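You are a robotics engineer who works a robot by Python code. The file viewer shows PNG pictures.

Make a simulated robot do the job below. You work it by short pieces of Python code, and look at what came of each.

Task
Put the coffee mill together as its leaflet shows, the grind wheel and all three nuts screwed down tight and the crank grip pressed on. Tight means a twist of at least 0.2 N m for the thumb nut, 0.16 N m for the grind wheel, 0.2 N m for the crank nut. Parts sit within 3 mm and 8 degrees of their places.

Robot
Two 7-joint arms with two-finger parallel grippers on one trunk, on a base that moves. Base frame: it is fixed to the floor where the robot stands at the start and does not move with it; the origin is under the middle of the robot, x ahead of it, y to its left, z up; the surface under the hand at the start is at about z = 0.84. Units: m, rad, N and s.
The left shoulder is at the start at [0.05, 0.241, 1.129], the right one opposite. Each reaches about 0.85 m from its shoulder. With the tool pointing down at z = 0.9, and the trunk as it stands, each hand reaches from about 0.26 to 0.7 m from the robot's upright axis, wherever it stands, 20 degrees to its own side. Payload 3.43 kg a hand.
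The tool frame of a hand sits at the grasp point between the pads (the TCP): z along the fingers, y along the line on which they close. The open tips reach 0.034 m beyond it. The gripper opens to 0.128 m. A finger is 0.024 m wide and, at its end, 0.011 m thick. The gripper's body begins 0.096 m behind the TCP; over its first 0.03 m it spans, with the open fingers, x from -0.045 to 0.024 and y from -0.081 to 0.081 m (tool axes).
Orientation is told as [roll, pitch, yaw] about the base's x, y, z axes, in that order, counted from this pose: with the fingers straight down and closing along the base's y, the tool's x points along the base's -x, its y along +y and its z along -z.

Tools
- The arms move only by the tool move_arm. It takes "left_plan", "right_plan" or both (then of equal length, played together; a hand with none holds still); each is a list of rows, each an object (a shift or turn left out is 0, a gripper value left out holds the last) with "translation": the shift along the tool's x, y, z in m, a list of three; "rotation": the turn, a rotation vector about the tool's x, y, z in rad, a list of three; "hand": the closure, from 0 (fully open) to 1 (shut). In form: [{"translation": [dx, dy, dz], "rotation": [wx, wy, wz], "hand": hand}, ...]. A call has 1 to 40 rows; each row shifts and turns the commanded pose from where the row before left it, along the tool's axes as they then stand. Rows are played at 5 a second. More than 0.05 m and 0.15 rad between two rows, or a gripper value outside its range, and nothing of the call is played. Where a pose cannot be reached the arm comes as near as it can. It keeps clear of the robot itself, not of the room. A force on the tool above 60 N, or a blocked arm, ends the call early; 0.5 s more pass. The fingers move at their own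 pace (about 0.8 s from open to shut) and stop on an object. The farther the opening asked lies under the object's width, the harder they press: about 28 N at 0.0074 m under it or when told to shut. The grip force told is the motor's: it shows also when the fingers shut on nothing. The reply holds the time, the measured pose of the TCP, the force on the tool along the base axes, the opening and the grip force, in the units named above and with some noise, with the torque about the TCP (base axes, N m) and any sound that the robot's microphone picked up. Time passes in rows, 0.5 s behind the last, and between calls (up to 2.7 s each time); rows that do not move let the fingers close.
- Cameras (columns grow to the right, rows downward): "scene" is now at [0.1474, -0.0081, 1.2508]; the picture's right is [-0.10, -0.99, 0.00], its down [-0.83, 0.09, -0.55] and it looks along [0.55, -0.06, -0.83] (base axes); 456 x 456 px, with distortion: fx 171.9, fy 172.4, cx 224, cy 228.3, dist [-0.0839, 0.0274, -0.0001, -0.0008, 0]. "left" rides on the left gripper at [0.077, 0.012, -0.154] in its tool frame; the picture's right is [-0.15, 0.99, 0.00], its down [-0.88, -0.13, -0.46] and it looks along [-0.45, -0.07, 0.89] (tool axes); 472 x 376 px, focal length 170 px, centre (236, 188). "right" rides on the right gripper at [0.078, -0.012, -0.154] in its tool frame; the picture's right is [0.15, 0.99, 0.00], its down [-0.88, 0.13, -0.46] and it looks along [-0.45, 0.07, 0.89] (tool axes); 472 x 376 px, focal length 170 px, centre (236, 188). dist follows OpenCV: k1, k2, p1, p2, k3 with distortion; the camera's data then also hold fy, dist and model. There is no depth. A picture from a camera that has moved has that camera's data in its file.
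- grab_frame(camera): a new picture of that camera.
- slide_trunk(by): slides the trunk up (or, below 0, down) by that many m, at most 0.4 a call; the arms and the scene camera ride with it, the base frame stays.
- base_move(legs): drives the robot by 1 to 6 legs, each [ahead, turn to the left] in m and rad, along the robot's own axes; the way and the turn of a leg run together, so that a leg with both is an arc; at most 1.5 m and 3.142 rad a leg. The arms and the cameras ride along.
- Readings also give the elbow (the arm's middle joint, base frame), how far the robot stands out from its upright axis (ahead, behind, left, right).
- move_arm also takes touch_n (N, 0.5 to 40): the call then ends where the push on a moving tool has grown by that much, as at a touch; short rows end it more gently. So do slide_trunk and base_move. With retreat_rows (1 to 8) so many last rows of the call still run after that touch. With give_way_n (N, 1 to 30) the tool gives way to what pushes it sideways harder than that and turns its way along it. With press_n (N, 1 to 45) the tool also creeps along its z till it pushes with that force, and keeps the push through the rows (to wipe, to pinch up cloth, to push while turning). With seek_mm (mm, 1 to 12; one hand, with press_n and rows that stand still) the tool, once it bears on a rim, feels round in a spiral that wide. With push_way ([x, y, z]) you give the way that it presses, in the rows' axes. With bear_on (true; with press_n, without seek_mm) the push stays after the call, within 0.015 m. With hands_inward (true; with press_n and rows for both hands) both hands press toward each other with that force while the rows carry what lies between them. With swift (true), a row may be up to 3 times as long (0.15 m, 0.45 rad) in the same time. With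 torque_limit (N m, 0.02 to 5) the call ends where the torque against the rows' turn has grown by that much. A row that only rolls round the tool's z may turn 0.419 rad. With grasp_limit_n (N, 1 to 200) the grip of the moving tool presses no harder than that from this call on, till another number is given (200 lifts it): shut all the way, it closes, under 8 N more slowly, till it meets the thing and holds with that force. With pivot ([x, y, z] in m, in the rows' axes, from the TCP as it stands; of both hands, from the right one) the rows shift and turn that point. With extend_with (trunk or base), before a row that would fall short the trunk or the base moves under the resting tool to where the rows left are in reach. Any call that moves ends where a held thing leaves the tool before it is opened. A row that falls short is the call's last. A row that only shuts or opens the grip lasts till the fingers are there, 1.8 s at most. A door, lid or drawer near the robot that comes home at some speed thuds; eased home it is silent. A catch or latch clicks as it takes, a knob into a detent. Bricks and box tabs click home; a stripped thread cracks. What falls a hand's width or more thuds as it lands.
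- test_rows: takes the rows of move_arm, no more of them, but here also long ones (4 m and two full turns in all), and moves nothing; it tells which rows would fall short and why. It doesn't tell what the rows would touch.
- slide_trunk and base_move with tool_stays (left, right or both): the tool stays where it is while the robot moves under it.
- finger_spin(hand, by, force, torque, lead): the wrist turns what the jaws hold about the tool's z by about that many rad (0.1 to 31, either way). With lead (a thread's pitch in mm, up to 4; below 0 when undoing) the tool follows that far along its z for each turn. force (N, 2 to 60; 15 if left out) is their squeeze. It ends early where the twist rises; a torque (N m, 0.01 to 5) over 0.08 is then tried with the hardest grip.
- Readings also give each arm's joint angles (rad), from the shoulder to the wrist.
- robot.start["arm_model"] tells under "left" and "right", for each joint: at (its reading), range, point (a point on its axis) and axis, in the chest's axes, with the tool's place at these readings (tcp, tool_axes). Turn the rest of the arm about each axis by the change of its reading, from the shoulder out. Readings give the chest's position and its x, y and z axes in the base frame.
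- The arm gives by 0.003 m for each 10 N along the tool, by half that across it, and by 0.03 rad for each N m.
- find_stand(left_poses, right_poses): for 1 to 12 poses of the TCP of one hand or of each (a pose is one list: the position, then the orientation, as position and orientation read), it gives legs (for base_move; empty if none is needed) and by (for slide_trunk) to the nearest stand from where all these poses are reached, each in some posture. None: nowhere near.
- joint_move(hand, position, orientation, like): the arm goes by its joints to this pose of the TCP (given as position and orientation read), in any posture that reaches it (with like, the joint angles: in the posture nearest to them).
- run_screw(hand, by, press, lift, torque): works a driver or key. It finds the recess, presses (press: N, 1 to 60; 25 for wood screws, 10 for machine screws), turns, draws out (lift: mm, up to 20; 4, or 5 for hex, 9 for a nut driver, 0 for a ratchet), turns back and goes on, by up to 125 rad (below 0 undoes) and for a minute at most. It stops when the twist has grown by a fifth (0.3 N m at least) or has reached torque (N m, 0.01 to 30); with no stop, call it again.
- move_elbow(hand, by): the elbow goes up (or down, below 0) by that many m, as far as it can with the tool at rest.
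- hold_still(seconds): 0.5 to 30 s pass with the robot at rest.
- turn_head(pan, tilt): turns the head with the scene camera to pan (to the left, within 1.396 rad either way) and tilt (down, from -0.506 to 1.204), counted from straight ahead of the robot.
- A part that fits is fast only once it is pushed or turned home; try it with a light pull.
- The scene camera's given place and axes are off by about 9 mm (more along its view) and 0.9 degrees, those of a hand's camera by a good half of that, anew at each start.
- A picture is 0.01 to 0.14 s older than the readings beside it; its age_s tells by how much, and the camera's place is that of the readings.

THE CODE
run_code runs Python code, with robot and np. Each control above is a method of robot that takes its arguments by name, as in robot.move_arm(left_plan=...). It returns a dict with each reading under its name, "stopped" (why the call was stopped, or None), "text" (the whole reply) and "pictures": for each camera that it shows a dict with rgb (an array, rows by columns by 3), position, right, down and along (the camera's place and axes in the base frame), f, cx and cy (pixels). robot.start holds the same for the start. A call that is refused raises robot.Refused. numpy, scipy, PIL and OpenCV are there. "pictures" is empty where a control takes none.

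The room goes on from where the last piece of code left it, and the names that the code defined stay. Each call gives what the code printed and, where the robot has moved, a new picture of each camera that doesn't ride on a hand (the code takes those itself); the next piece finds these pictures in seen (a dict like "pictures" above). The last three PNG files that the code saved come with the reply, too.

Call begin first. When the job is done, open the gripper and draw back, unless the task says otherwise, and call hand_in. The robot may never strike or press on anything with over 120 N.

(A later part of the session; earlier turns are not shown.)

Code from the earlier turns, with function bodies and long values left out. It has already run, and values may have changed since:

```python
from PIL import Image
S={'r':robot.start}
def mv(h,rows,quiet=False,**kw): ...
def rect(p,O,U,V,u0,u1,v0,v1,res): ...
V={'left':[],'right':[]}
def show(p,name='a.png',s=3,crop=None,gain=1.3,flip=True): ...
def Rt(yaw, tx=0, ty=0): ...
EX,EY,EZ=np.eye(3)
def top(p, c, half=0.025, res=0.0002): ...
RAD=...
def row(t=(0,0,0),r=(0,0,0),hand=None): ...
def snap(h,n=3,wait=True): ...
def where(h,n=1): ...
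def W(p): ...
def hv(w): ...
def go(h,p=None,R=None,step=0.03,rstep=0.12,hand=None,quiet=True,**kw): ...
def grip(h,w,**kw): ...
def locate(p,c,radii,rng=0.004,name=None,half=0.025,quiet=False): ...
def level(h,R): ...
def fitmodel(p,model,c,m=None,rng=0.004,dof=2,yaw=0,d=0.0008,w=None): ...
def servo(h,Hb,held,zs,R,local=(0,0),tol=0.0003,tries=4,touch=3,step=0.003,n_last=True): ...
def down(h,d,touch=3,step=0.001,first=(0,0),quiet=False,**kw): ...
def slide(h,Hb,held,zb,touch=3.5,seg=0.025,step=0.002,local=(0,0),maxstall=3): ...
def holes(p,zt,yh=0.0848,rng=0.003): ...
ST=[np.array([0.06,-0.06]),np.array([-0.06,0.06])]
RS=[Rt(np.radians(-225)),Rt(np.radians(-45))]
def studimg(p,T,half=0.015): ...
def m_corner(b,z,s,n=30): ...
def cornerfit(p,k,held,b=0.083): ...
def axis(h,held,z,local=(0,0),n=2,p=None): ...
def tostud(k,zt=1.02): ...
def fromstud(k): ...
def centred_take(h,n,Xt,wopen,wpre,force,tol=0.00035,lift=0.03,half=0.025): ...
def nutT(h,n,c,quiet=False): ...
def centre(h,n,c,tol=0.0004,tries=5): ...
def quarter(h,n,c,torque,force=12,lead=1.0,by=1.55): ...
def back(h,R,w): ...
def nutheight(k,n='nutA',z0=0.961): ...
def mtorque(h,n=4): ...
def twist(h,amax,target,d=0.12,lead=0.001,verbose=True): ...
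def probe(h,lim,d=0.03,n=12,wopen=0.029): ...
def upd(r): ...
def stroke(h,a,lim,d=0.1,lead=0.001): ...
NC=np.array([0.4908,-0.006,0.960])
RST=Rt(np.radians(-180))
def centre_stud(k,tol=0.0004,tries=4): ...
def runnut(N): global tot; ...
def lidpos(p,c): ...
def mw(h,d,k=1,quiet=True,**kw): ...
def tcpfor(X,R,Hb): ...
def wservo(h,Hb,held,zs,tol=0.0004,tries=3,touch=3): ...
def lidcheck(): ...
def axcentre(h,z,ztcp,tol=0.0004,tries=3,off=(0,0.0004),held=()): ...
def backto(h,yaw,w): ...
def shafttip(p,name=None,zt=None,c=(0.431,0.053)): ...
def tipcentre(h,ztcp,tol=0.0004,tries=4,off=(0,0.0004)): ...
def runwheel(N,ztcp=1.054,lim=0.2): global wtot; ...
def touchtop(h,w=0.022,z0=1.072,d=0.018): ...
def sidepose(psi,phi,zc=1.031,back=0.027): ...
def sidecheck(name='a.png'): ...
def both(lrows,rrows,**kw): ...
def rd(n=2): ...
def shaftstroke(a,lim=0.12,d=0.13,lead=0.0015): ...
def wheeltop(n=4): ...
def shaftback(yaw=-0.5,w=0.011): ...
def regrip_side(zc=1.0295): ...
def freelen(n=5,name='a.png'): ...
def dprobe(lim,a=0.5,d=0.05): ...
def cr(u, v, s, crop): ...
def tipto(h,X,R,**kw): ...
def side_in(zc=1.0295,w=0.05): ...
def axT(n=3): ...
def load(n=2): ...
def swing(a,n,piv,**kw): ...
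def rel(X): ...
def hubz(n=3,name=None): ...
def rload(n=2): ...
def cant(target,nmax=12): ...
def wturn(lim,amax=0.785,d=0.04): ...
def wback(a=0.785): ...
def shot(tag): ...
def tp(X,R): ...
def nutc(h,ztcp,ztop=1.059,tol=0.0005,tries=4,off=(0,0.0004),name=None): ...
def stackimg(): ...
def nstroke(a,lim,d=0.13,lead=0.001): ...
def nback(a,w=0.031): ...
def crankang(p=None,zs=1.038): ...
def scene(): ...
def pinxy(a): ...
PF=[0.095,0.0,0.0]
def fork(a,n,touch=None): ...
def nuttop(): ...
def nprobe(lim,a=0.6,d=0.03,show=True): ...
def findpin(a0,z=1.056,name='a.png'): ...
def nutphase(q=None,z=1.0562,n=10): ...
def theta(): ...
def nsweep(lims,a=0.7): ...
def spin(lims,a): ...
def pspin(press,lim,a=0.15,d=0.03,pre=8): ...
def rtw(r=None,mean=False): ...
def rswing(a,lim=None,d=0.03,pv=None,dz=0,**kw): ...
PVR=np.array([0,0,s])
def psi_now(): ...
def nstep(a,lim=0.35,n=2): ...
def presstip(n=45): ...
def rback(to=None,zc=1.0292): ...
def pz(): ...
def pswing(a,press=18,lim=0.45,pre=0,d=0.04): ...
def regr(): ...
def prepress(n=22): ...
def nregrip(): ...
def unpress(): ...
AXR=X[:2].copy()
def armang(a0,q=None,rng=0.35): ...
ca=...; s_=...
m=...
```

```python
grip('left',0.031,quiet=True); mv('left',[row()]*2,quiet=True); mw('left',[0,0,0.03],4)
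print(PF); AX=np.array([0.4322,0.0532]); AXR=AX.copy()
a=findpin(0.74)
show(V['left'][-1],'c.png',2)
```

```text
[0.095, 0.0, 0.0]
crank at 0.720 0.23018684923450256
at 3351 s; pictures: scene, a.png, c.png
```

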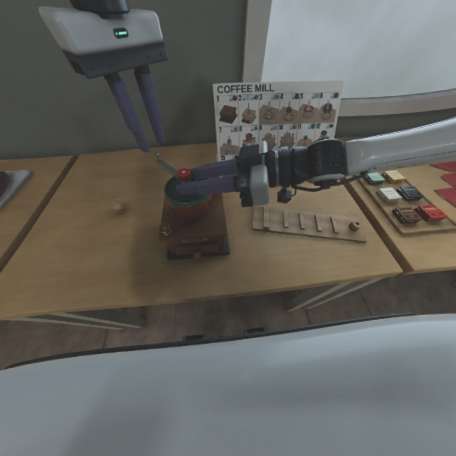

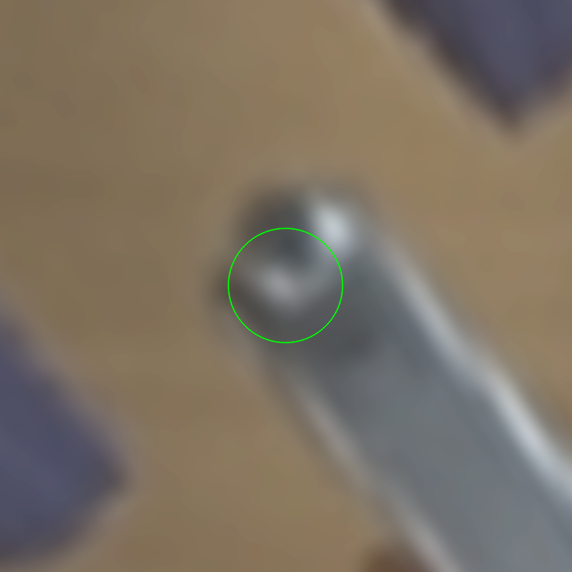

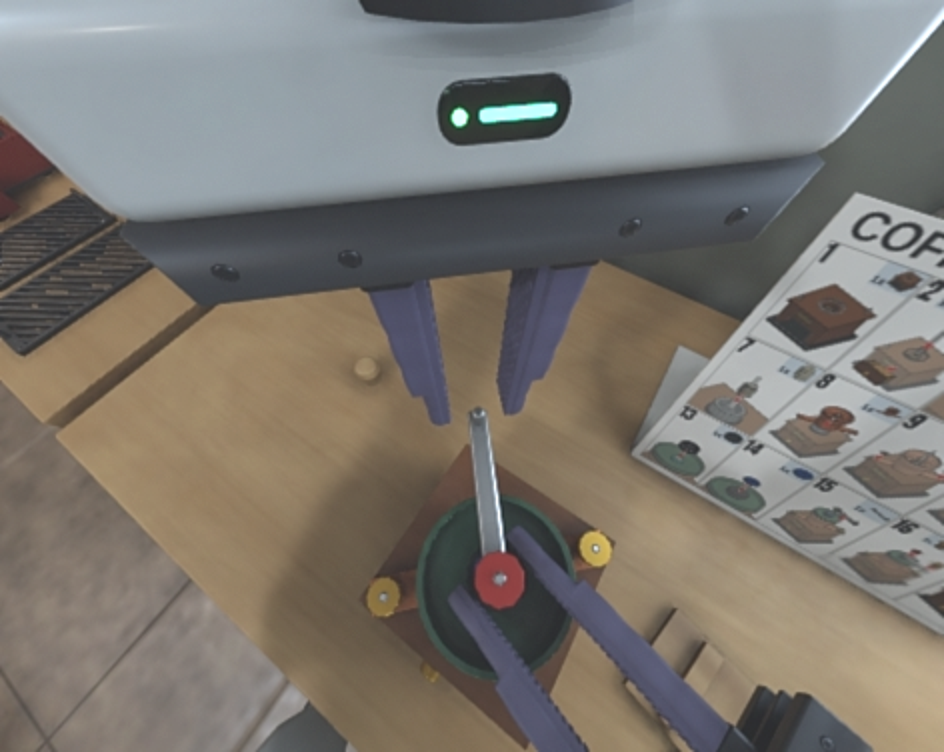

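```python
go('left',np.r_[pinxy(0.715),1.10],Rt(0.715),hand=hv(0.018),step=0.01)
r,t=down('left',0.021,3,0.002)
q=snap('left',4); print('nut phase',nutphase(q),'crank',armang(0.72,q,0.2)); n0=nuttop()
for tn in (1.0,1.5,2.0):
    r=fork(0.14,7,tn)
    if not r['stopped']: break
q=snap('left',4); print('nut phase',nutphase(q),'crank',armang(0.8,q,0.2)); n1=nuttop()
Image.fromarray(np.hstack([n0,n1])).save('a.png')
```

```text
down: tcp [0.5028 0.1162 1.0787] F [-0.4, 0.6, 0.3] T [0.0, -0.05, 0.01] w 0.0182 free []
nut phase (np.float64(-0.16177947402822307), np.float64(0.2698438524057258)) crank (np.float64(0.7201248583925564), np.float64(0.2292427934127987))
fork 0.717->0.764 STOP push tan -0.13 (first 0.71) rad -0.22 z -0.18 => 0.013 N m | R twist -0.026 w 0.0341
fork 0.776->0.806 STOP push tan 0.02 (first 0.14) rad -0.13 z -0.05 => -0.002 N m | R twist -0.015 w 0.0341
fork 0.815->0.865 STOP push tan -0.42 (first -0.85) rad 0.05 z -0.07 => 0.039 N m | R twist 0.004 w 0.0344
nut phase (np.float64(-0.16736715292307922), np.float64(0.21384050824766984)) crank (np.float64(0.7581156069747905), np.float64(0.23444179386528358))
at 3363 s; pictures: scene, a.png
```

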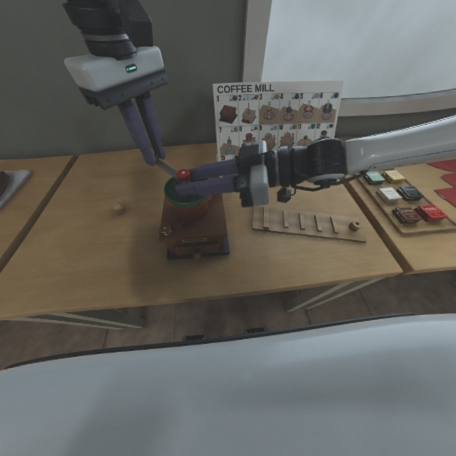

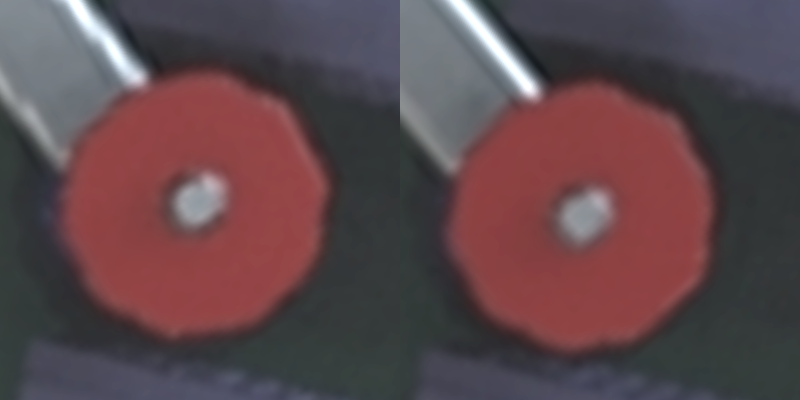

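```python
for tn in (1.5,2.0,2.5,3.0,3.5):
    r=fork(0.1,16,tn); q=snap('left',4); print('     nut phase %.3f'%nutphase(q)[0],'crank %.3f'%armang(0.85,q,0.2)[0],'psi %.3f'%psi_now())
    if not r['stopped']: break
n2=nuttop(); Image.fromarray(np.hstack([n0,n1,n2])).save('a.png'); show(V['left'][-1],'c.png',2)
```

```text
fork 0.876->0.897 STOP push tan -0.36 (first -1.00) rad -0.21 z -0.06 => 0.035 N m | R twist 0.036 w 0.0344
     nut phase -0.134 crank 0.768 psi 1.343
fork 0.897->0.917 STOP push tan -0.45 (first -1.12) rad 0.46 z 0.32 => 0.043 N m | R twist 0.062 w 0.0344
     nut phase -0.129 crank 0.780 psi 1.344
fork 0.924->0.952 STOP push tan -0.47 (first -0.51) rad 0.11 z -0.08 => 0.044 N m | R twist 0.019 w 0.0344
     nut phase -0.129 crank 0.782 psi 1.350
fork 0.963->0.985 STOP push tan -0.25 (first -0.50) rad -0.14 z 0.19 => 0.023 N m | R twist 0.011 w 0.0344
     nut phase -0.031 crank 0.818 psi 1.360
fork 0.994->1.031 STOP push tan -0.67 (first -0.74) rad -0.02 z -0.33 => 0.064 N m | R twist 0.085 w 0.0344
     nut phase -0.048 crank 0.850 psi 1.364
at 3380 s; pictures: scene, a.png, c.png
```

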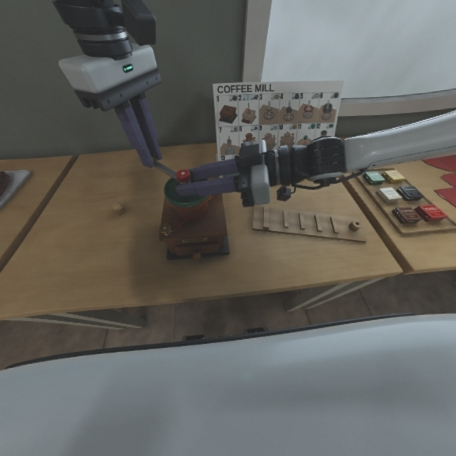

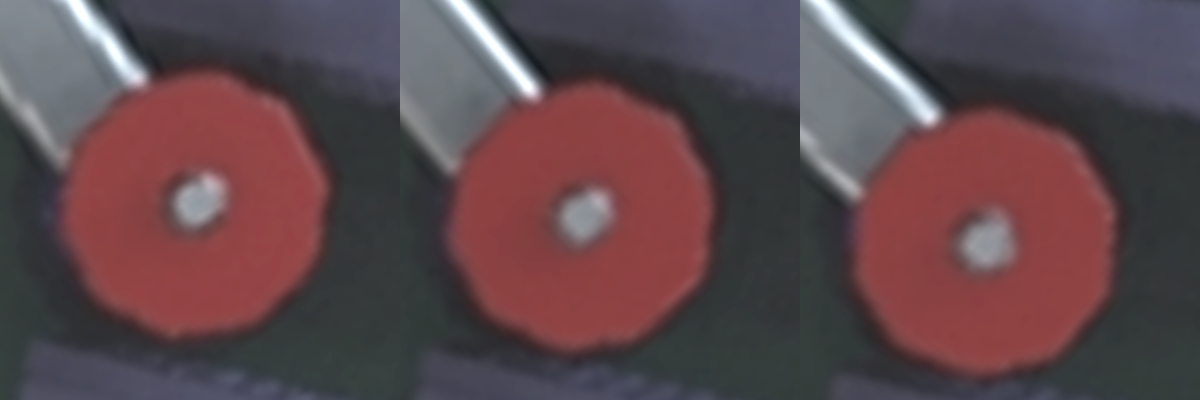

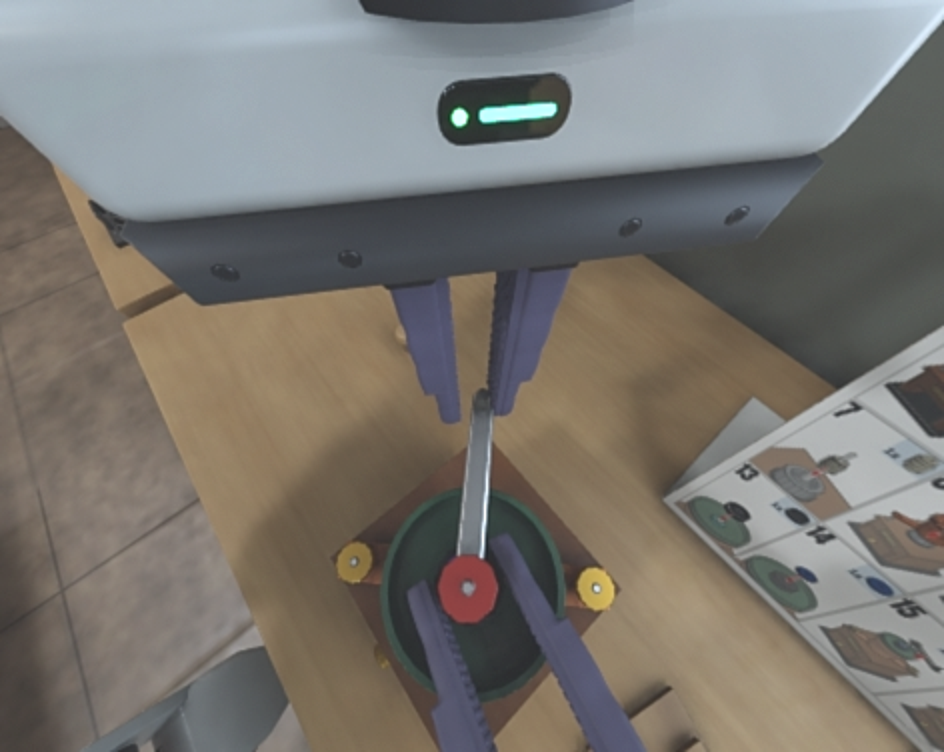

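```python
fork(-0.03,2); grip('left',0.03,quiet=True); mw('left',[0,0,0.03],4)
go('left',[0.432,0.053,1.108],Rt(3.6),step=0.01,rstep=0.14,hand=hv(0.031))
regrip_side(1.0305)
t,Ra=where('right'); ez=Ra.T@EZ
r=upd(robot.move_arm(right_plan=[row()]*8,press_n=18,push_way=[float(-x) for x in ez],bear_on=True)); m=rd(1); print(np.round(m[6:],2),pz())
p,X=nutc('left',1.0835,ztop=1.0562)
m=nregrip(); r,tu=nprobe(0.2,0.5,d=0.03)
NT=0
for lim in (0.26,0.30,0.33,0.36):
    m=nregrip(); r,tu=nprobe(lim,0.9,d=0.03); NT+=tu; print('   total %.2f'%NT)
```

```text
fork 1.030->1.009 free push tan 0.02 (first -0.45) rad 0.04 z -0.01 => -0.002 N m | R twist 0.008 w 0.0344
wheel dia 36.3 world [ 431.7   53.3 1026. ] tool [ 6.2 -3.6 24.3]
wheel dia 43.9 world [ 432.2   53.2 1026. ] tool [ 4.8 -5.2 23.9]
  centre line at the axis z 1.0305 s 0.0238
  right width 0.0339 [2.2, -0.5, -0.2]
[ 3.14 -0.91 18.11  0.26 -0.03 -0.08] 1.030692261814667
  nut err [-0.22 -0.41  0.86] world [ 428.7   54.5 1056.2] tcp [ 429.    54.5 1084.4]
   w 0.0251 L [-0.35  1.01  0.4   0.03 -0.02  0.01] R [ 2.84 -1.43 17.06  0.37 -0.08 -0.07]
limit 0.20 turned 0.141 of 0.50 STOP end Tz L -0.01 R -0.11 w 0.0241 0.0339 Fz 0.2 17.5 []
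   w 0.0244 L [-1.62  1.17 -0.06  0.04  0.06 -0.01] R [ 2.67 -1.72 16.9   0.39 -0.03 -0.04]
limit 0.26 turned 0.026 of 0.90 STOP end Tz L -0.04 R -0.03 w 0.0244 0.0339 Fz 0.2 17.6 []
   total 0.03
   w 0.0243 L [ 1.1   1.91  1.78  0.07 -0.05  0.01] R [ 1.94 -3.09 17.19  0.37 -0.1  -0.07]
limit 0.30 turned 0.029 of 0.90 STOP end Tz L -0.07 R -0.03 w 0.0243 0.0339 Fz -0.1 17.9 []
   total 0.06
   w 0.0243 L [-1.15  1.31  0.09  0.07  0.02  0.01] R [ 2.67 -2.24 17.18  0.34 -0.05 -0.1 ]
limit 0.33 turned 0.031 of 0.90 STOP end Tz L -0.03 R -0.08 w 0.0243 0.0339 Fz 0.3 17.2 []
   total 0.09
   w 0.0242 L [-1.23  1.36 -0.11  0.05  0.04 -0.01] R [ 2.59 -2.24 16.98  0.32 -0.02 -0.09]
limit 0.36 turned 0.599 of 0.90 STOP end Tz L -0.03 R -0.07 w 0.0243 0.0342 Fz -0.4 18.5 []
   total 0.69
at 3427 s; pictures: scene, a.png
```

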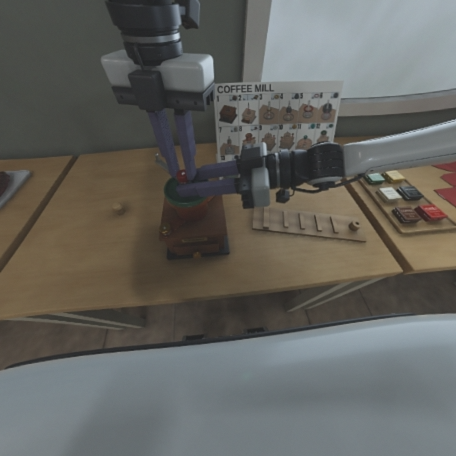

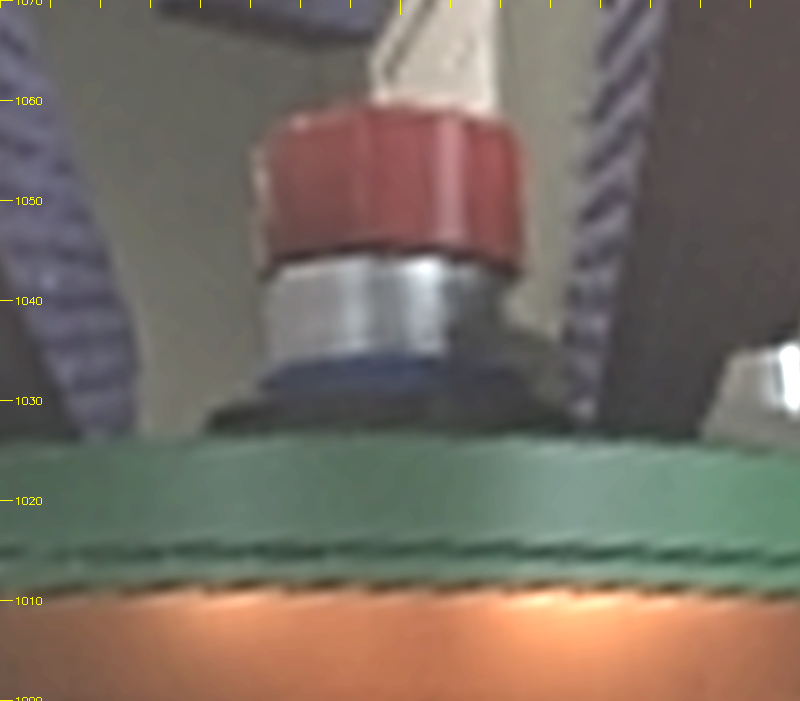

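```python
grip('left',0.031,quiet=True); mv('left',[row()]*2,quiet=True); mw('left',[0,0,0.021],4)
unpress(); grip('right',0.056,quiet=True); mv('right',[row()]*2,quiet=True); m=rd(1); print(np.round(m[6:],2),pz())
go('left',None,Rt(2.5),rstep=0.14)
p,X=nutc('left',1.106,ztop=1.0562,off=(0,0)); AXR=X[:2].copy(); print('AXR',AXR)
t,Ra=where('right'); print('right pivot',t+Ra@PVR,'psi',psi_now(),'crank',armang(0.8,p))
show(p,'c.png',2); Image.fromarray(stackimg()).save('a.png')
```

```text
right unloaded [1.7 1.7 0. ] pz 1.0294
[-0.15 -0.07  0.04  0.   -0.02  0.01] 1.029019063563466
  nut err [ 0.45 -0.49  0.43] world [ 432.    54.4 1056.2] tcp [ 431.2   54.1 1106.4]
AXR [0.432  0.0544]
right pivot [0.4282 0.0549 1.029 ] psi 1.3630333356948239 crank (np.float64(0.7261113447232406), np.float64(0.26917825665041906))
at 3439 s; pictures: scene, c.png, a.png
```

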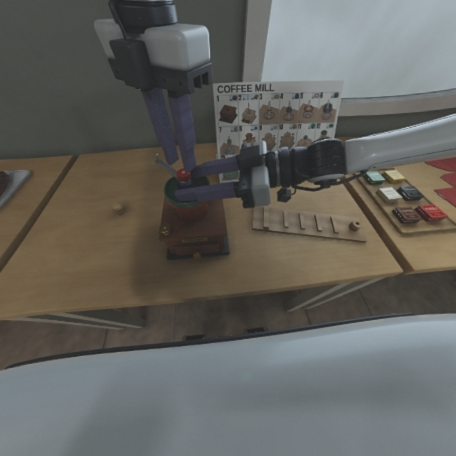

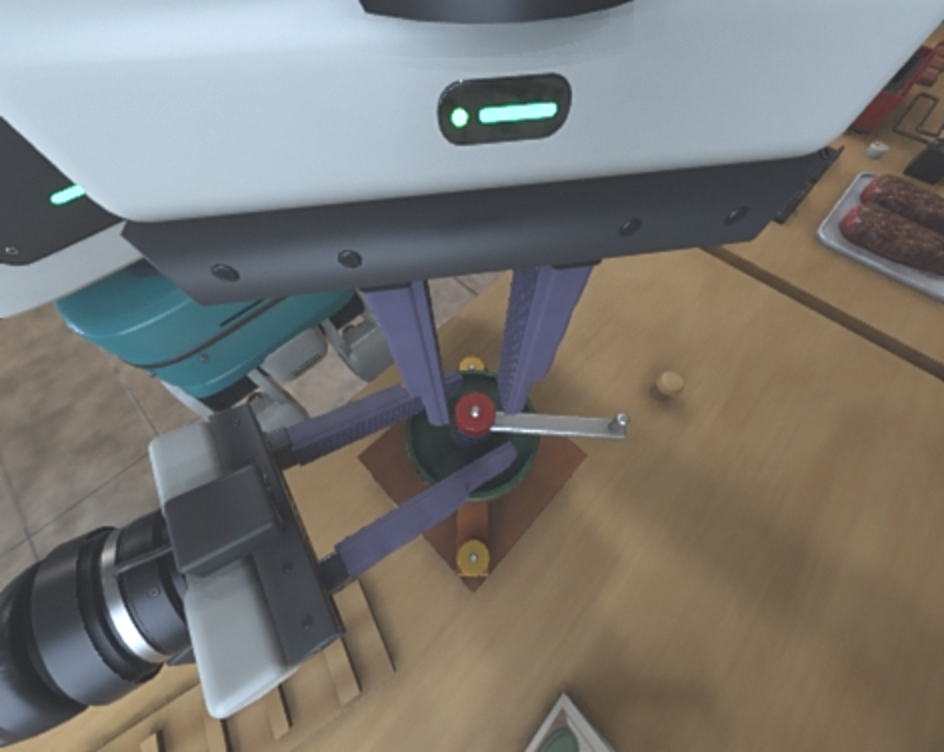

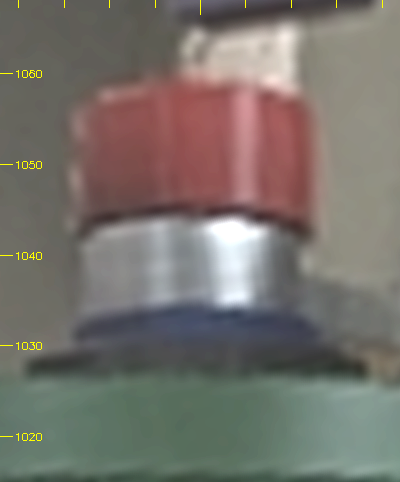

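```python
presstip(45)
rback(psi_now(),1.031)
m=prepress(14)
ca,s_=armang(0.73,rng=0.2); print('crank %.3f'%ca,'rel %.3f'%(ca-psi_now()))
for k in range(4):
    r,tu=rswing(0.075,0.48,d=0.025); ca,s_=armang(ca-0.05,rng=0.2); print('      crank %.3f'%ca,'rel %.3f'%(ca-psi_now()),round(s_,2),r['right_elbow'])
    if r['stopped']: break
```

```text
nut err [ 0.6  -0.24 -0.37] world [ 432.   53. 1057.] tcp [ 431.3   53.1 1103.6]
tips at 1.0579 STOP
LF [0.4, -1.4, 44.4] [0.4306, 0.051, 1.0916]
   regrip psi 1.356 pivot [ 432.7   53.8 1030.9] w 0.0345 RF [0.3, -0.9, 0.9] Tz -0.04 LF [0.8, 1.0, 45.7]
   base: Tz -0.035 twist -0.026 RF [-0.3 -2.7 14. ] LF [ 0.2  1.9 44.9] pz 1.0307
crank 0.728 rel -0.638
psi 1.366->1.308 lim 0.48 free twist 0.415 (Tz 0.36) RF [1.2, -4.0, 13.1] w 0.0341 | LF [-0.6, 2.0, 45.2] LTz -0.14 Lz 1.0918
      crank 0.684 rel -0.621 0.27 [0.2646, -0.4597, 1.1824]
psi 1.304->1.228 lim 0.48 free twist 0.406 (Tz 0.34) RF [1.9, -2.7, 15.1] w 0.0341 | LF [-1.5, 1.5, 45.6] LTz -0.16 Lz 1.0906
      crank 0.614 rel -0.612 0.27 [0.2576, -0.4706, 1.1261]
psi 1.228->1.159 lim 0.48 free twist 0.401 (Tz 0.36) RF [0.9, -1.9, 12.7] w 0.0341 | LF [-0.8, 1.2, 45.5] LTz -0.12 Lz 1.0906
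      crank 0.544 rel -0.614 0.27 [0.2611, -0.4695, 1.0925]
psi 1.158->1.073 lim 0.48 free twist 0.387 (Tz 0.38) RF [-0.2, -0.9, 14.0] w 0.0348 | LF [-1.7, 1.7, 45.3] LTz -0.12 Lz 1.0906
      crank 0.468 rel -0.605 0.27 [0.2599, -0.4644, 1.0748]
at 3467 s; pictures: scene
```

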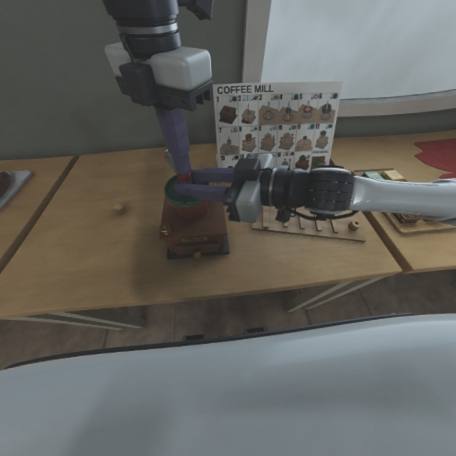

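```python
unpress()
mw('left',[0,0,0.034],8); m=rd(1); print(np.round(m,1),S['r']['left_position'])
unpress()
r,tu=rswing(psi_now()-1.35,0.15)
grip('right',0.056,quiet=True); mv('right',[row()]*2,quiet=True); print(pz())
print(ST,RS,RST,NC,RAD)
```

```text
right unloaded [0.9 0.2 2.7] pz 1.0306
[-0.1 -0.3 -0.2  0.  -0.   0.  -2.6  1.   1.3  0.2  0.3  0.1] [0.432, 0.0527, 1.1009]
   right unloaded [-3.2  1.5  1.2] pz 1.0304
psi 1.068->1.347 lim 0.15 free twist 0.019 (Tz 0.11) RF [-3.7, 1.9, 0.2] w 0.0345 | LF [-0.4, -1.3, 0.9] LTz 0.04 Lz 1.1007
1.0314641826633353
[array([ 0.06, -0.06]), array([-0.06,  0.06])] [array([[ 0.7071, -0.7071,  0.    ],
       [-0.7071, -0.7071,  0.    ],
       [ 0.    ,  0.    , -1.    ]]), array([[-0.7071,  0.7071,  0.    ],
       [ 0.7071,  0.7071,  0.    ],
       [ 0.    ,  0.    , -1.    ]])] [[ 1.  0.  0.]
 [ 0. -1.  0.]
 [ 0.  0. -1.]] [ 0.4908 -0.006   0.958 ] {'red': [0.0285, 0.0208], 'w1': [0.0106, 0.0033], 'blue': [0.0135, 0.0033], 'w2': [0.0106, 0.0033], 'brass': [0.0116, 0.0052], 'teal': [0.0117, 0.0051], 'rnut': [0.0128, 0.003], 'burr': [0.0276, 0.0197], 'bush': [0.011, 0.0052], 'wheel': [0.0185, 0.0051], 'spring': [0.0095, 0.0052], 'lid': [0.013], 'nutA': [0.0125, 0.003], 'nutB': [0.0125, 0.003], 'hub': [0.0128, 0.0079], 'cone': [0.0098, 0.0054], 'crank': [0.0117, 0.0032]}
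at 3480 s; pictures: scene
```

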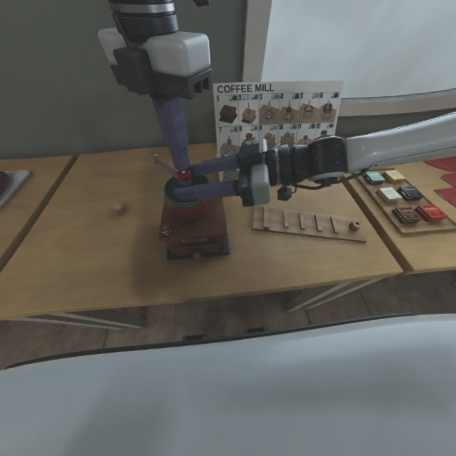

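```python
go('left',[0.43,0.055,1.125],None,hand=hv(0.034))
go('left',[0.371,0.113,1.115],Rt(2.356),step=0.02)
go('left',[0.371,0.113,1.02],Rt(2.356),step=0.015,touch_n=5)
p=snap('left',3); X,Xt=locate(p,[0.371,0.113,0.958],[0.0125],rng=0.005,name='a.png')
show(p,'c.png',2)
```

```text
world [0.3707 0.1123 0.958 ] tool(mm) [ 1.32  1.74 62.36] score 0.61
at 3488 s; pictures: scene, a.png, c.png
```

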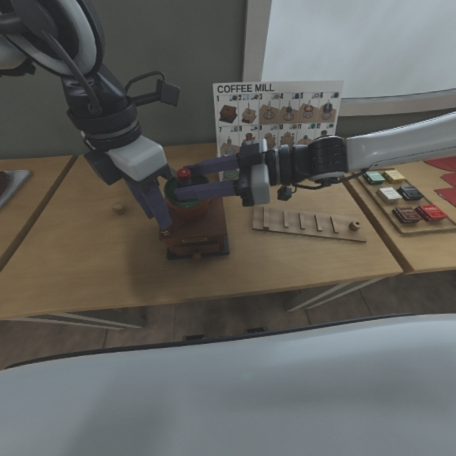

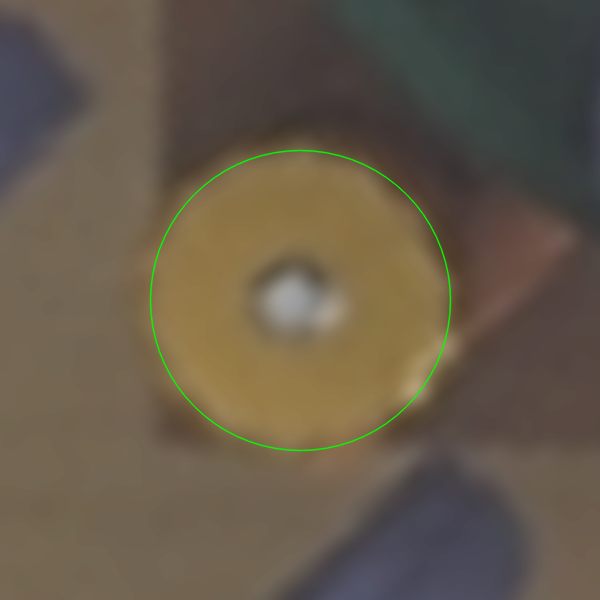

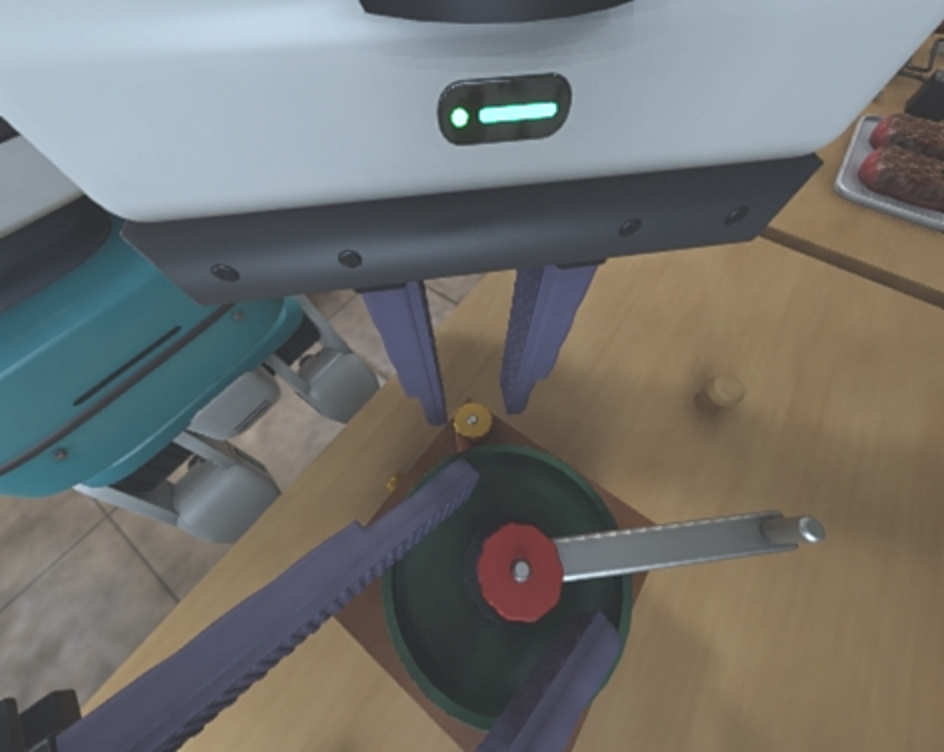

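```python
mv('left',[row([Xt[0],Xt[1],0.01],hand=hv(0.031))],quiet=True)
r,t=down('left',0.013,3,0.003)
p,X,Xt=centre('left','nutA',[0.371,0.113,0.958],tol=0.0005,tries=3)
t,_=where('left'); r,t=down('left',t[2]-0.9835,3,0.002)
p,X,Xt=centre('left','nutA',[0.371,0.113,0.958],tol=0.0006,tries=3)
NT=0
for lim in (0.18,0.22,0.26,0.30):
    m=nregrip(); r,tu=nprobe(lim,0.45,d=0.03); NT+=tu; print('   total %.2f'%NT)
    if not r['stopped']: break
show(snap('left',2),'c.png',2)
```

```text
down: tcp [0.3706 0.1125 0.9976] F [0.4, -0.6, -0.7] T [-0.03, -0.01, 0.02] w 0.0307 free []
centred: world [0.3707 0.1118 0.958 ] tool [ 0.3844 -0.4629 39.4774]
down: tcp [0.3697 0.1125 0.9833] F [-0.5, -0.4, 0.1] T [-0.02, 0.0, -0.01] w 0.0307 free []
centred: world [0.3709 0.1124 0.958 ] tool [ 0.1939 -0.1952 24.9158]
   w 0.0241 L [ 0.75  0.91  0.06  0.04 -0.04 -0.04] R [ 0.02 -0.15 -0.19  0.    0.   -0.01]
limit 0.18 turned 0.111 of 0.45 STOP end Tz L -0.09 R -0.01 w 0.0231 0.0565 Fz -0.4 0.5 []
   total 0.11
   w 0.0236 L [ 0.1  -0.04  0.21 -0.02  0.03 -0.01] R [ 0.13 -0.05 -0.02 -0.02 -0.01  0.  ]
limit 0.22 turned 0.018 of 0.45 STOP end Tz L -0.1 R 0.0 w 0.0236 0.0565 Fz 0.5 -0.1 []
   total 0.13
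   w 0.0233 L [ 0.02 -0.15  0.14 -0.   -0.01  0.  ] R [ 0.   -0.   -0.04  0.01  0.01  0.  ]
limit 0.26 turned 0.016 of 0.45 STOP end Tz L -0.12 R -0.01 w 0.0231 0.0565 Fz 1.0 -0.6 []
   total 0.15
   w 0.0231 L [-0.01  0.04  0.19  0.   -0.02 -0.02] R [-0.07  0.1  -0.04  0.01 -0.    0.03]
limit 0.30 turned 0.014 of 0.45 STOP end Tz L -0.09 R 0.01 w 0.0233 0.0565 Fz 0.5 0.0 []
   total 0.16
at 3513 s; pictures: scene, c.png
```

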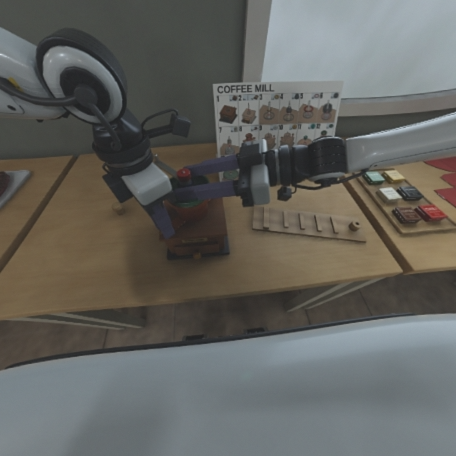

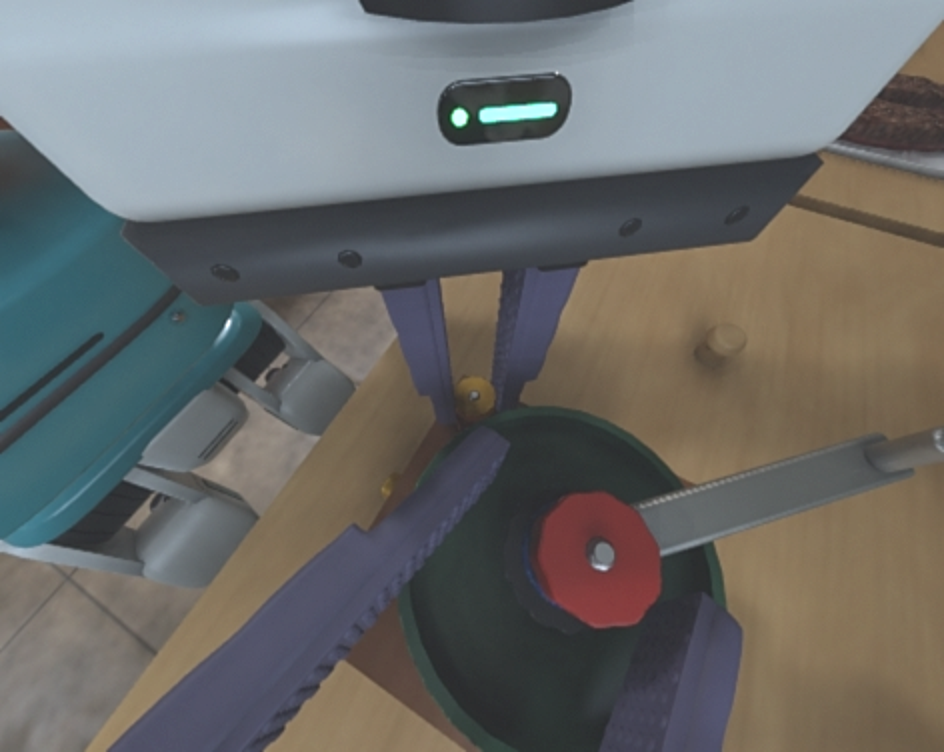

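```python
for lim in (0.33,0.36):
    m=nregrip(); r,tu=nprobe(lim,0.3,d=0.015); NT+=tu; print('   total %.2f'%NT)
    if not r['stopped']: break
show(snap('left',2),'c.png',2)
```

```text
w 0.0236 L [-0.21 -0.03  0.33  0.01 -0.01 -0.01] R [ 0.02 -0.04 -0.02  0.02 -0.01 -0.01]
limit 0.33 turned 0.015 of 0.30 STOP end Tz L -0.02 R 0.03 w 0.0236 0.0565 Fz 0.2 0.0 []
   total 0.17
   w 0.0233 L [ 0.01 -0.07  0.09 -0.01 -0.01 -0.01] R [-0.06  0.15 -0.17  0.    0.01  0.  ]
limit 0.36 turned 0.021 of 0.30 STOP end Tz L -0.02 R 0.03 w 0.0233 0.0565 Fz 0.2 0.0 []
   total 0.20
at 3523 s; pictures: scene, c.png
```

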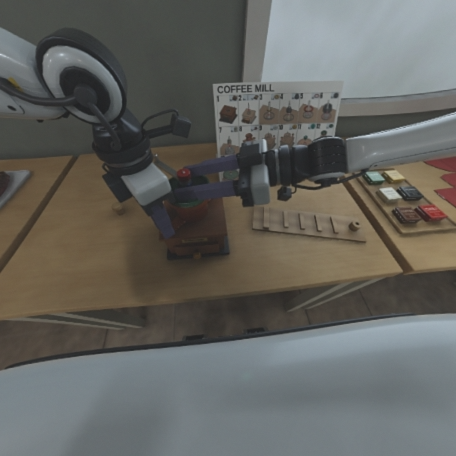

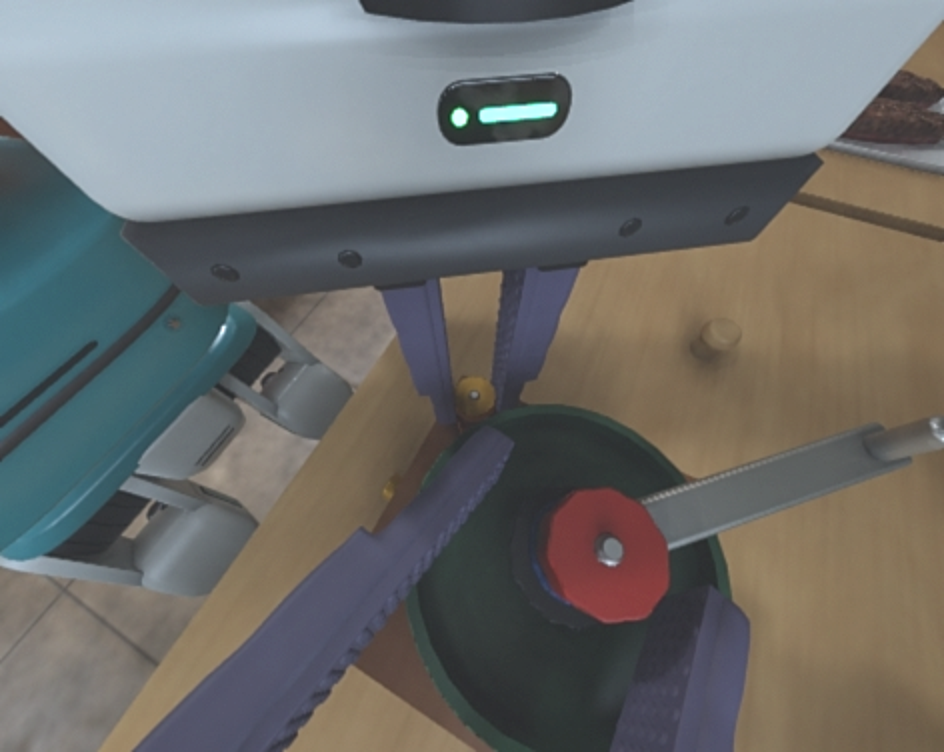

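```python
grip('left',0.031,quiet=True); mv('left',[row()]*2,quiet=True)
q=snap('left',8); w=W(q)
im=np.clip(top(w,np.r_[AXR,1.057],0.016,0.00004)*1.3,0,255).astype(np.uint8); Image.fromarray(im).save('b.png'); TIP0=q
go('left',[0.371,0.113,1.115],None,step=0.015)
go('left',[0.432,0.053,1.115],Rt(3.0),step=0.02)
rback(psi_now(),1.0305)
p,X=nutc('left',1.0845,ztop=1.0562)
m=nregrip(); r,tu=nprobe(0.2,0.5,d=0.03); m=nregrip()
print('no press')
for k in range(3):
    r,tu=nprobe(0.55,0.1,d=0.025); print('     R twist %.3f'%rtw(r))
Image.fromarray(stackimg()).save('a.png')
```

```text
regrip psi 1.349 pivot [ 432.7   54.1 1030.4] w 0.0346 RF [0.3, 0.3, -0.1] Tz 0.02 LF [-0.4, -0.7, 0.4]
  nut err [-0.4   0.22  0.16] world [ 432.3   54.  1056.2] tcp [ 432.9   54.6 1084.7]
   w 0.0251 L [ 0.09  0.35  0.06 -0.02 -0.01  0.01] R [-0.46 -0.46  0.31  0.01  0.01  0.01]
limit 0.20 turned 0.171 of 0.50 STOP end Tz L -0.12 R 0.07 w 0.0244 0.0344 Fz 0.6 0.0 []
   w 0.0241 L [-0.02 -0.    0.17  0.02  0.   -0.  ] R [-0.3  -0.03 -0.19  0.    0.02  0.02]
no press
limit 0.55 turned 0.091 of 0.10 free end Tz L 0.28 R -0.25 w 0.0241 0.0344 Fz -0.3 -0.2 []
     R twist -0.297
limit 0.55 turned 0.098 of 0.10 free end Tz L 0.33 R -0.31 w 0.0241 0.0344 Fz -0.7 -0.3 []
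     R twist -0.363
limit 0.55 turned 0.095 of 0.10 free end Tz L 0.4 R -0.35 w 0.0242 0.0344 Fz 0.3 0.8 []
     R twist -0.422
at 3552 s; pictures: scene, b.png, a.png
```

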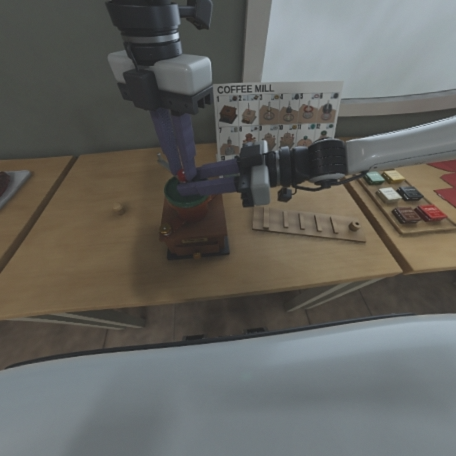

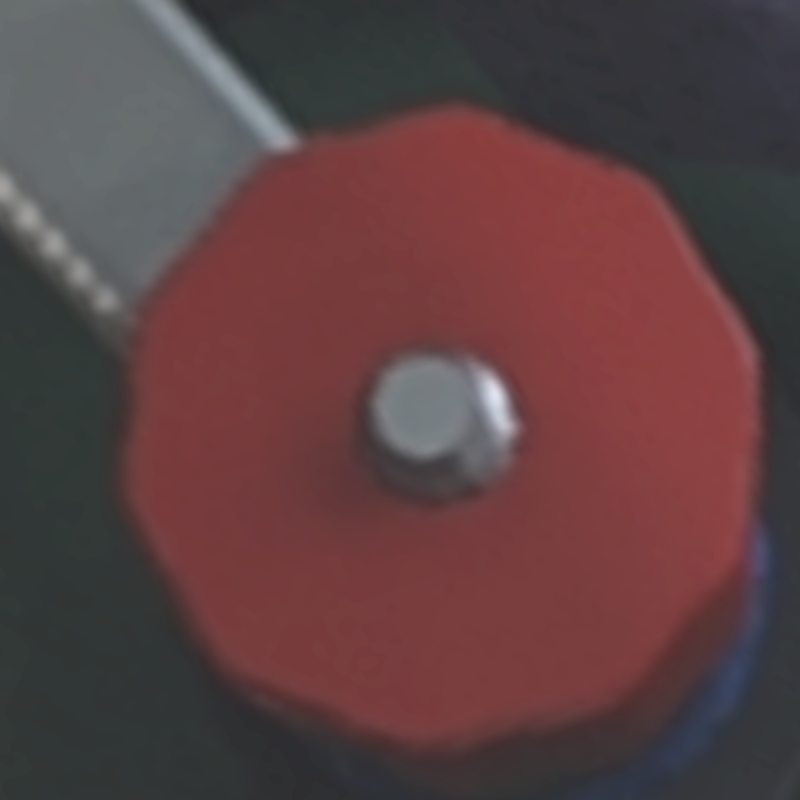

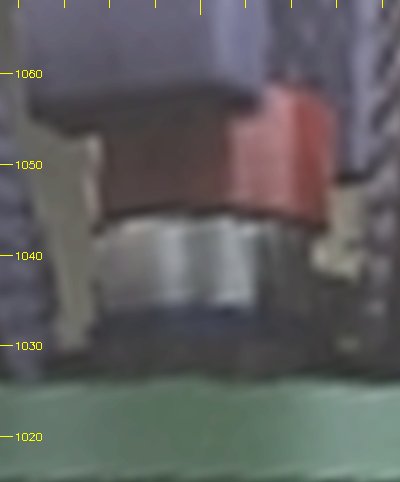

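```python
def run3(sg,n=3,a=0.1,press=None):
    out=[]
    for k in range(n):
        y0=S['r']['left_orientation'][2]
        kw={} if press is None else dict(press_n=press)
        r=upd(robot.move_arm(left_plan=[row(r=[0,0,sg*a/4])]*4,torque_limit=0.95,**kw))
        out.append((r['left_torque'][2],round(-rtw(r),2)))
        print('   yaw %.3f'%r['left_orientation'][2],'L',r['left_torque'][2],'R %.2f'%-rtw(r),'Fz',r['left_contact_force'][2],r['right_contact_force'][2],'w',r['left_width'],r['right_width'],'z',r['left_position'][2],'STOP' if r['stopped'] else '')
        if r['stopped'] or abs(r['left_torque'][2])>0.5: break
    return out
print('back'); run3(-1,4)
print('forward, no press'); run3(1,4)
print('back'); run3(-1,4)
```

```text
back
   yaw 2.612 L -0.2 R -0.17 Fz 0.9 -0.2 w 0.0244 0.0344 z 1.0845 
   yaw 2.714 L -0.28 R -0.32 Fz 0.4 1.5 w 0.0244 0.0344 z 1.0845 
   yaw 2.814 L -0.3 R -0.34 Fz 0.4 2.7 w 0.0244 0.0344 z 1.0854 
   yaw 2.909 L -0.43 R -0.46 Fz -0.1 2.8 w 0.0246 0.0344 z 1.0855 
forward, no press
   yaw 2.834 L 0.16 R 0.16 Fz -0.1 0.0 w 0.0242 0.0344 z 1.0855 
   yaw 2.736 L 0.26 R 0.29 Fz 0.7 0.5 w 0.0242 0.0344 z 1.0855 
   yaw 2.640 L 0.38 R 0.37 Fz 0.6 0.5 w 0.0242 0.0344 z 1.0848 
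   yaw 2.540 L 0.44 R 0.44 Fz -0.3 -0.4 w 0.024 0.0344 z 1.0847 
back
   yaw 2.618 L -0.18 R -0.20 Fz 0.5 0.5 w 0.0242 0.0344 z 1.0847 
   yaw 2.713 L -0.27 R -0.31 Fz 0.5 0.6 w 0.0242 0.0344 z 1.0844 
   yaw 2.812 L -0.32 R -0.29 Fz 0.3 1.7 w 0.0245 0.0344 z 1.0845 
   yaw 2.912 L -0.41 R -0.46 Fz -0.4 1.6 w 0.0246 0.0344 z 1.0845
at 3564 s; pictures: scene
```

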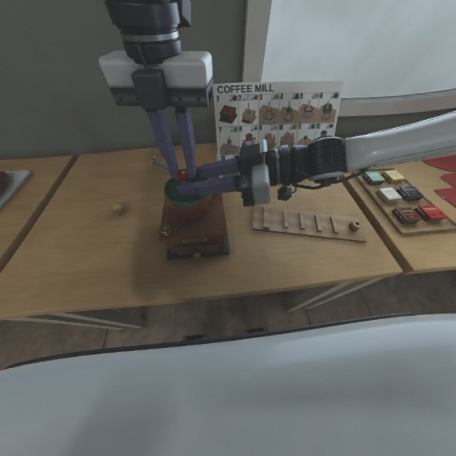

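```python
def run4(sg,n,a=0.1,press=None,top_=0.56,cam=True):
    global ca
    for k in range(n):
        kw={} if press is None else dict(press_n=press)
        r=upd(robot.move_arm(left_plan=[row(r=[0,0,sg*a/4])]*4,torque_limit=0.95,**kw))
        s=''
        if cam:
            q=snap('left',2,wait=False); ca,s_=armang(ca,q,rng=0.2); s='crank %.3f (%.2f)'%(ca,s_)
        print('   yaw %.3f'%(r['left_orientation'][2]%(2*np.pi)),'L',r['left_torque'][2],'R %.2f'%-rtw(r),'Fz',r['left_contact_force'][2],r['right_contact_force'][2],'w',r['left_width'],r['right_width'],'psi %.3f'%psi_now(),s,'STOP' if r['stopped'] else '')
        if r['stopped'] or abs(r['left_torque'][2])>top_: break
q=snap('left',2); ca,s_=armang(0.9,q); print('crank',ca,s_,'Tz now',S['r']['left_torque'])
run4(-1,8)
show(V['left'][-1],'c.png',2); Image.fromarray(stackimg()).save('a.png')
```

```text
crank 0.8060971524084568 0.23966505635449437 Tz now [0.02, 0.08, -0.2]
   yaw 3.011 L -0.37 R -0.44 Fz -0.1 2.1 w 0.0248 0.0344 psi 1.358 crank 0.842 (0.23) 
   yaw 3.113 L -0.38 R -0.41 Fz -0.1 2.1 w 0.0254 0.0344 psi 1.358 crank 0.882 (0.23) 
   yaw 3.209 L -0.35 R -0.36 Fz 0.2 1.3 w 0.0256 0.0344 psi 1.354 crank 0.902 (0.22) 
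   yaw 3.315 L -0.29 R -0.29 Fz 0.3 0.2 w 0.0259 0.0344 psi 1.352 crank 0.924 (0.21) 
   yaw 3.414 L -0.19 R -0.18 Fz -0.4 0.4 w 0.0259 0.0344 psi 1.351 crank 0.932 (0.21) 
   yaw 3.515 L -0.2 R -0.17 Fz 0.6 -0.6 w 0.0258 0.0344 psi 1.350 crank 0.948 (0.20) 
   yaw 3.620 L -0.07 R -0.14 Fz -0.9 -0.8 w 0.0254 0.0344 psi 1.348 crank 0.956 (0.19) 
   yaw 3.719 L -0.04 R -0.03 Fz -1.0 1.0 w 0.0247 0.0344 psi 1.348 crank 0.944 (0.19)
at 3574 s; pictures: scene, c.png, a.png
```

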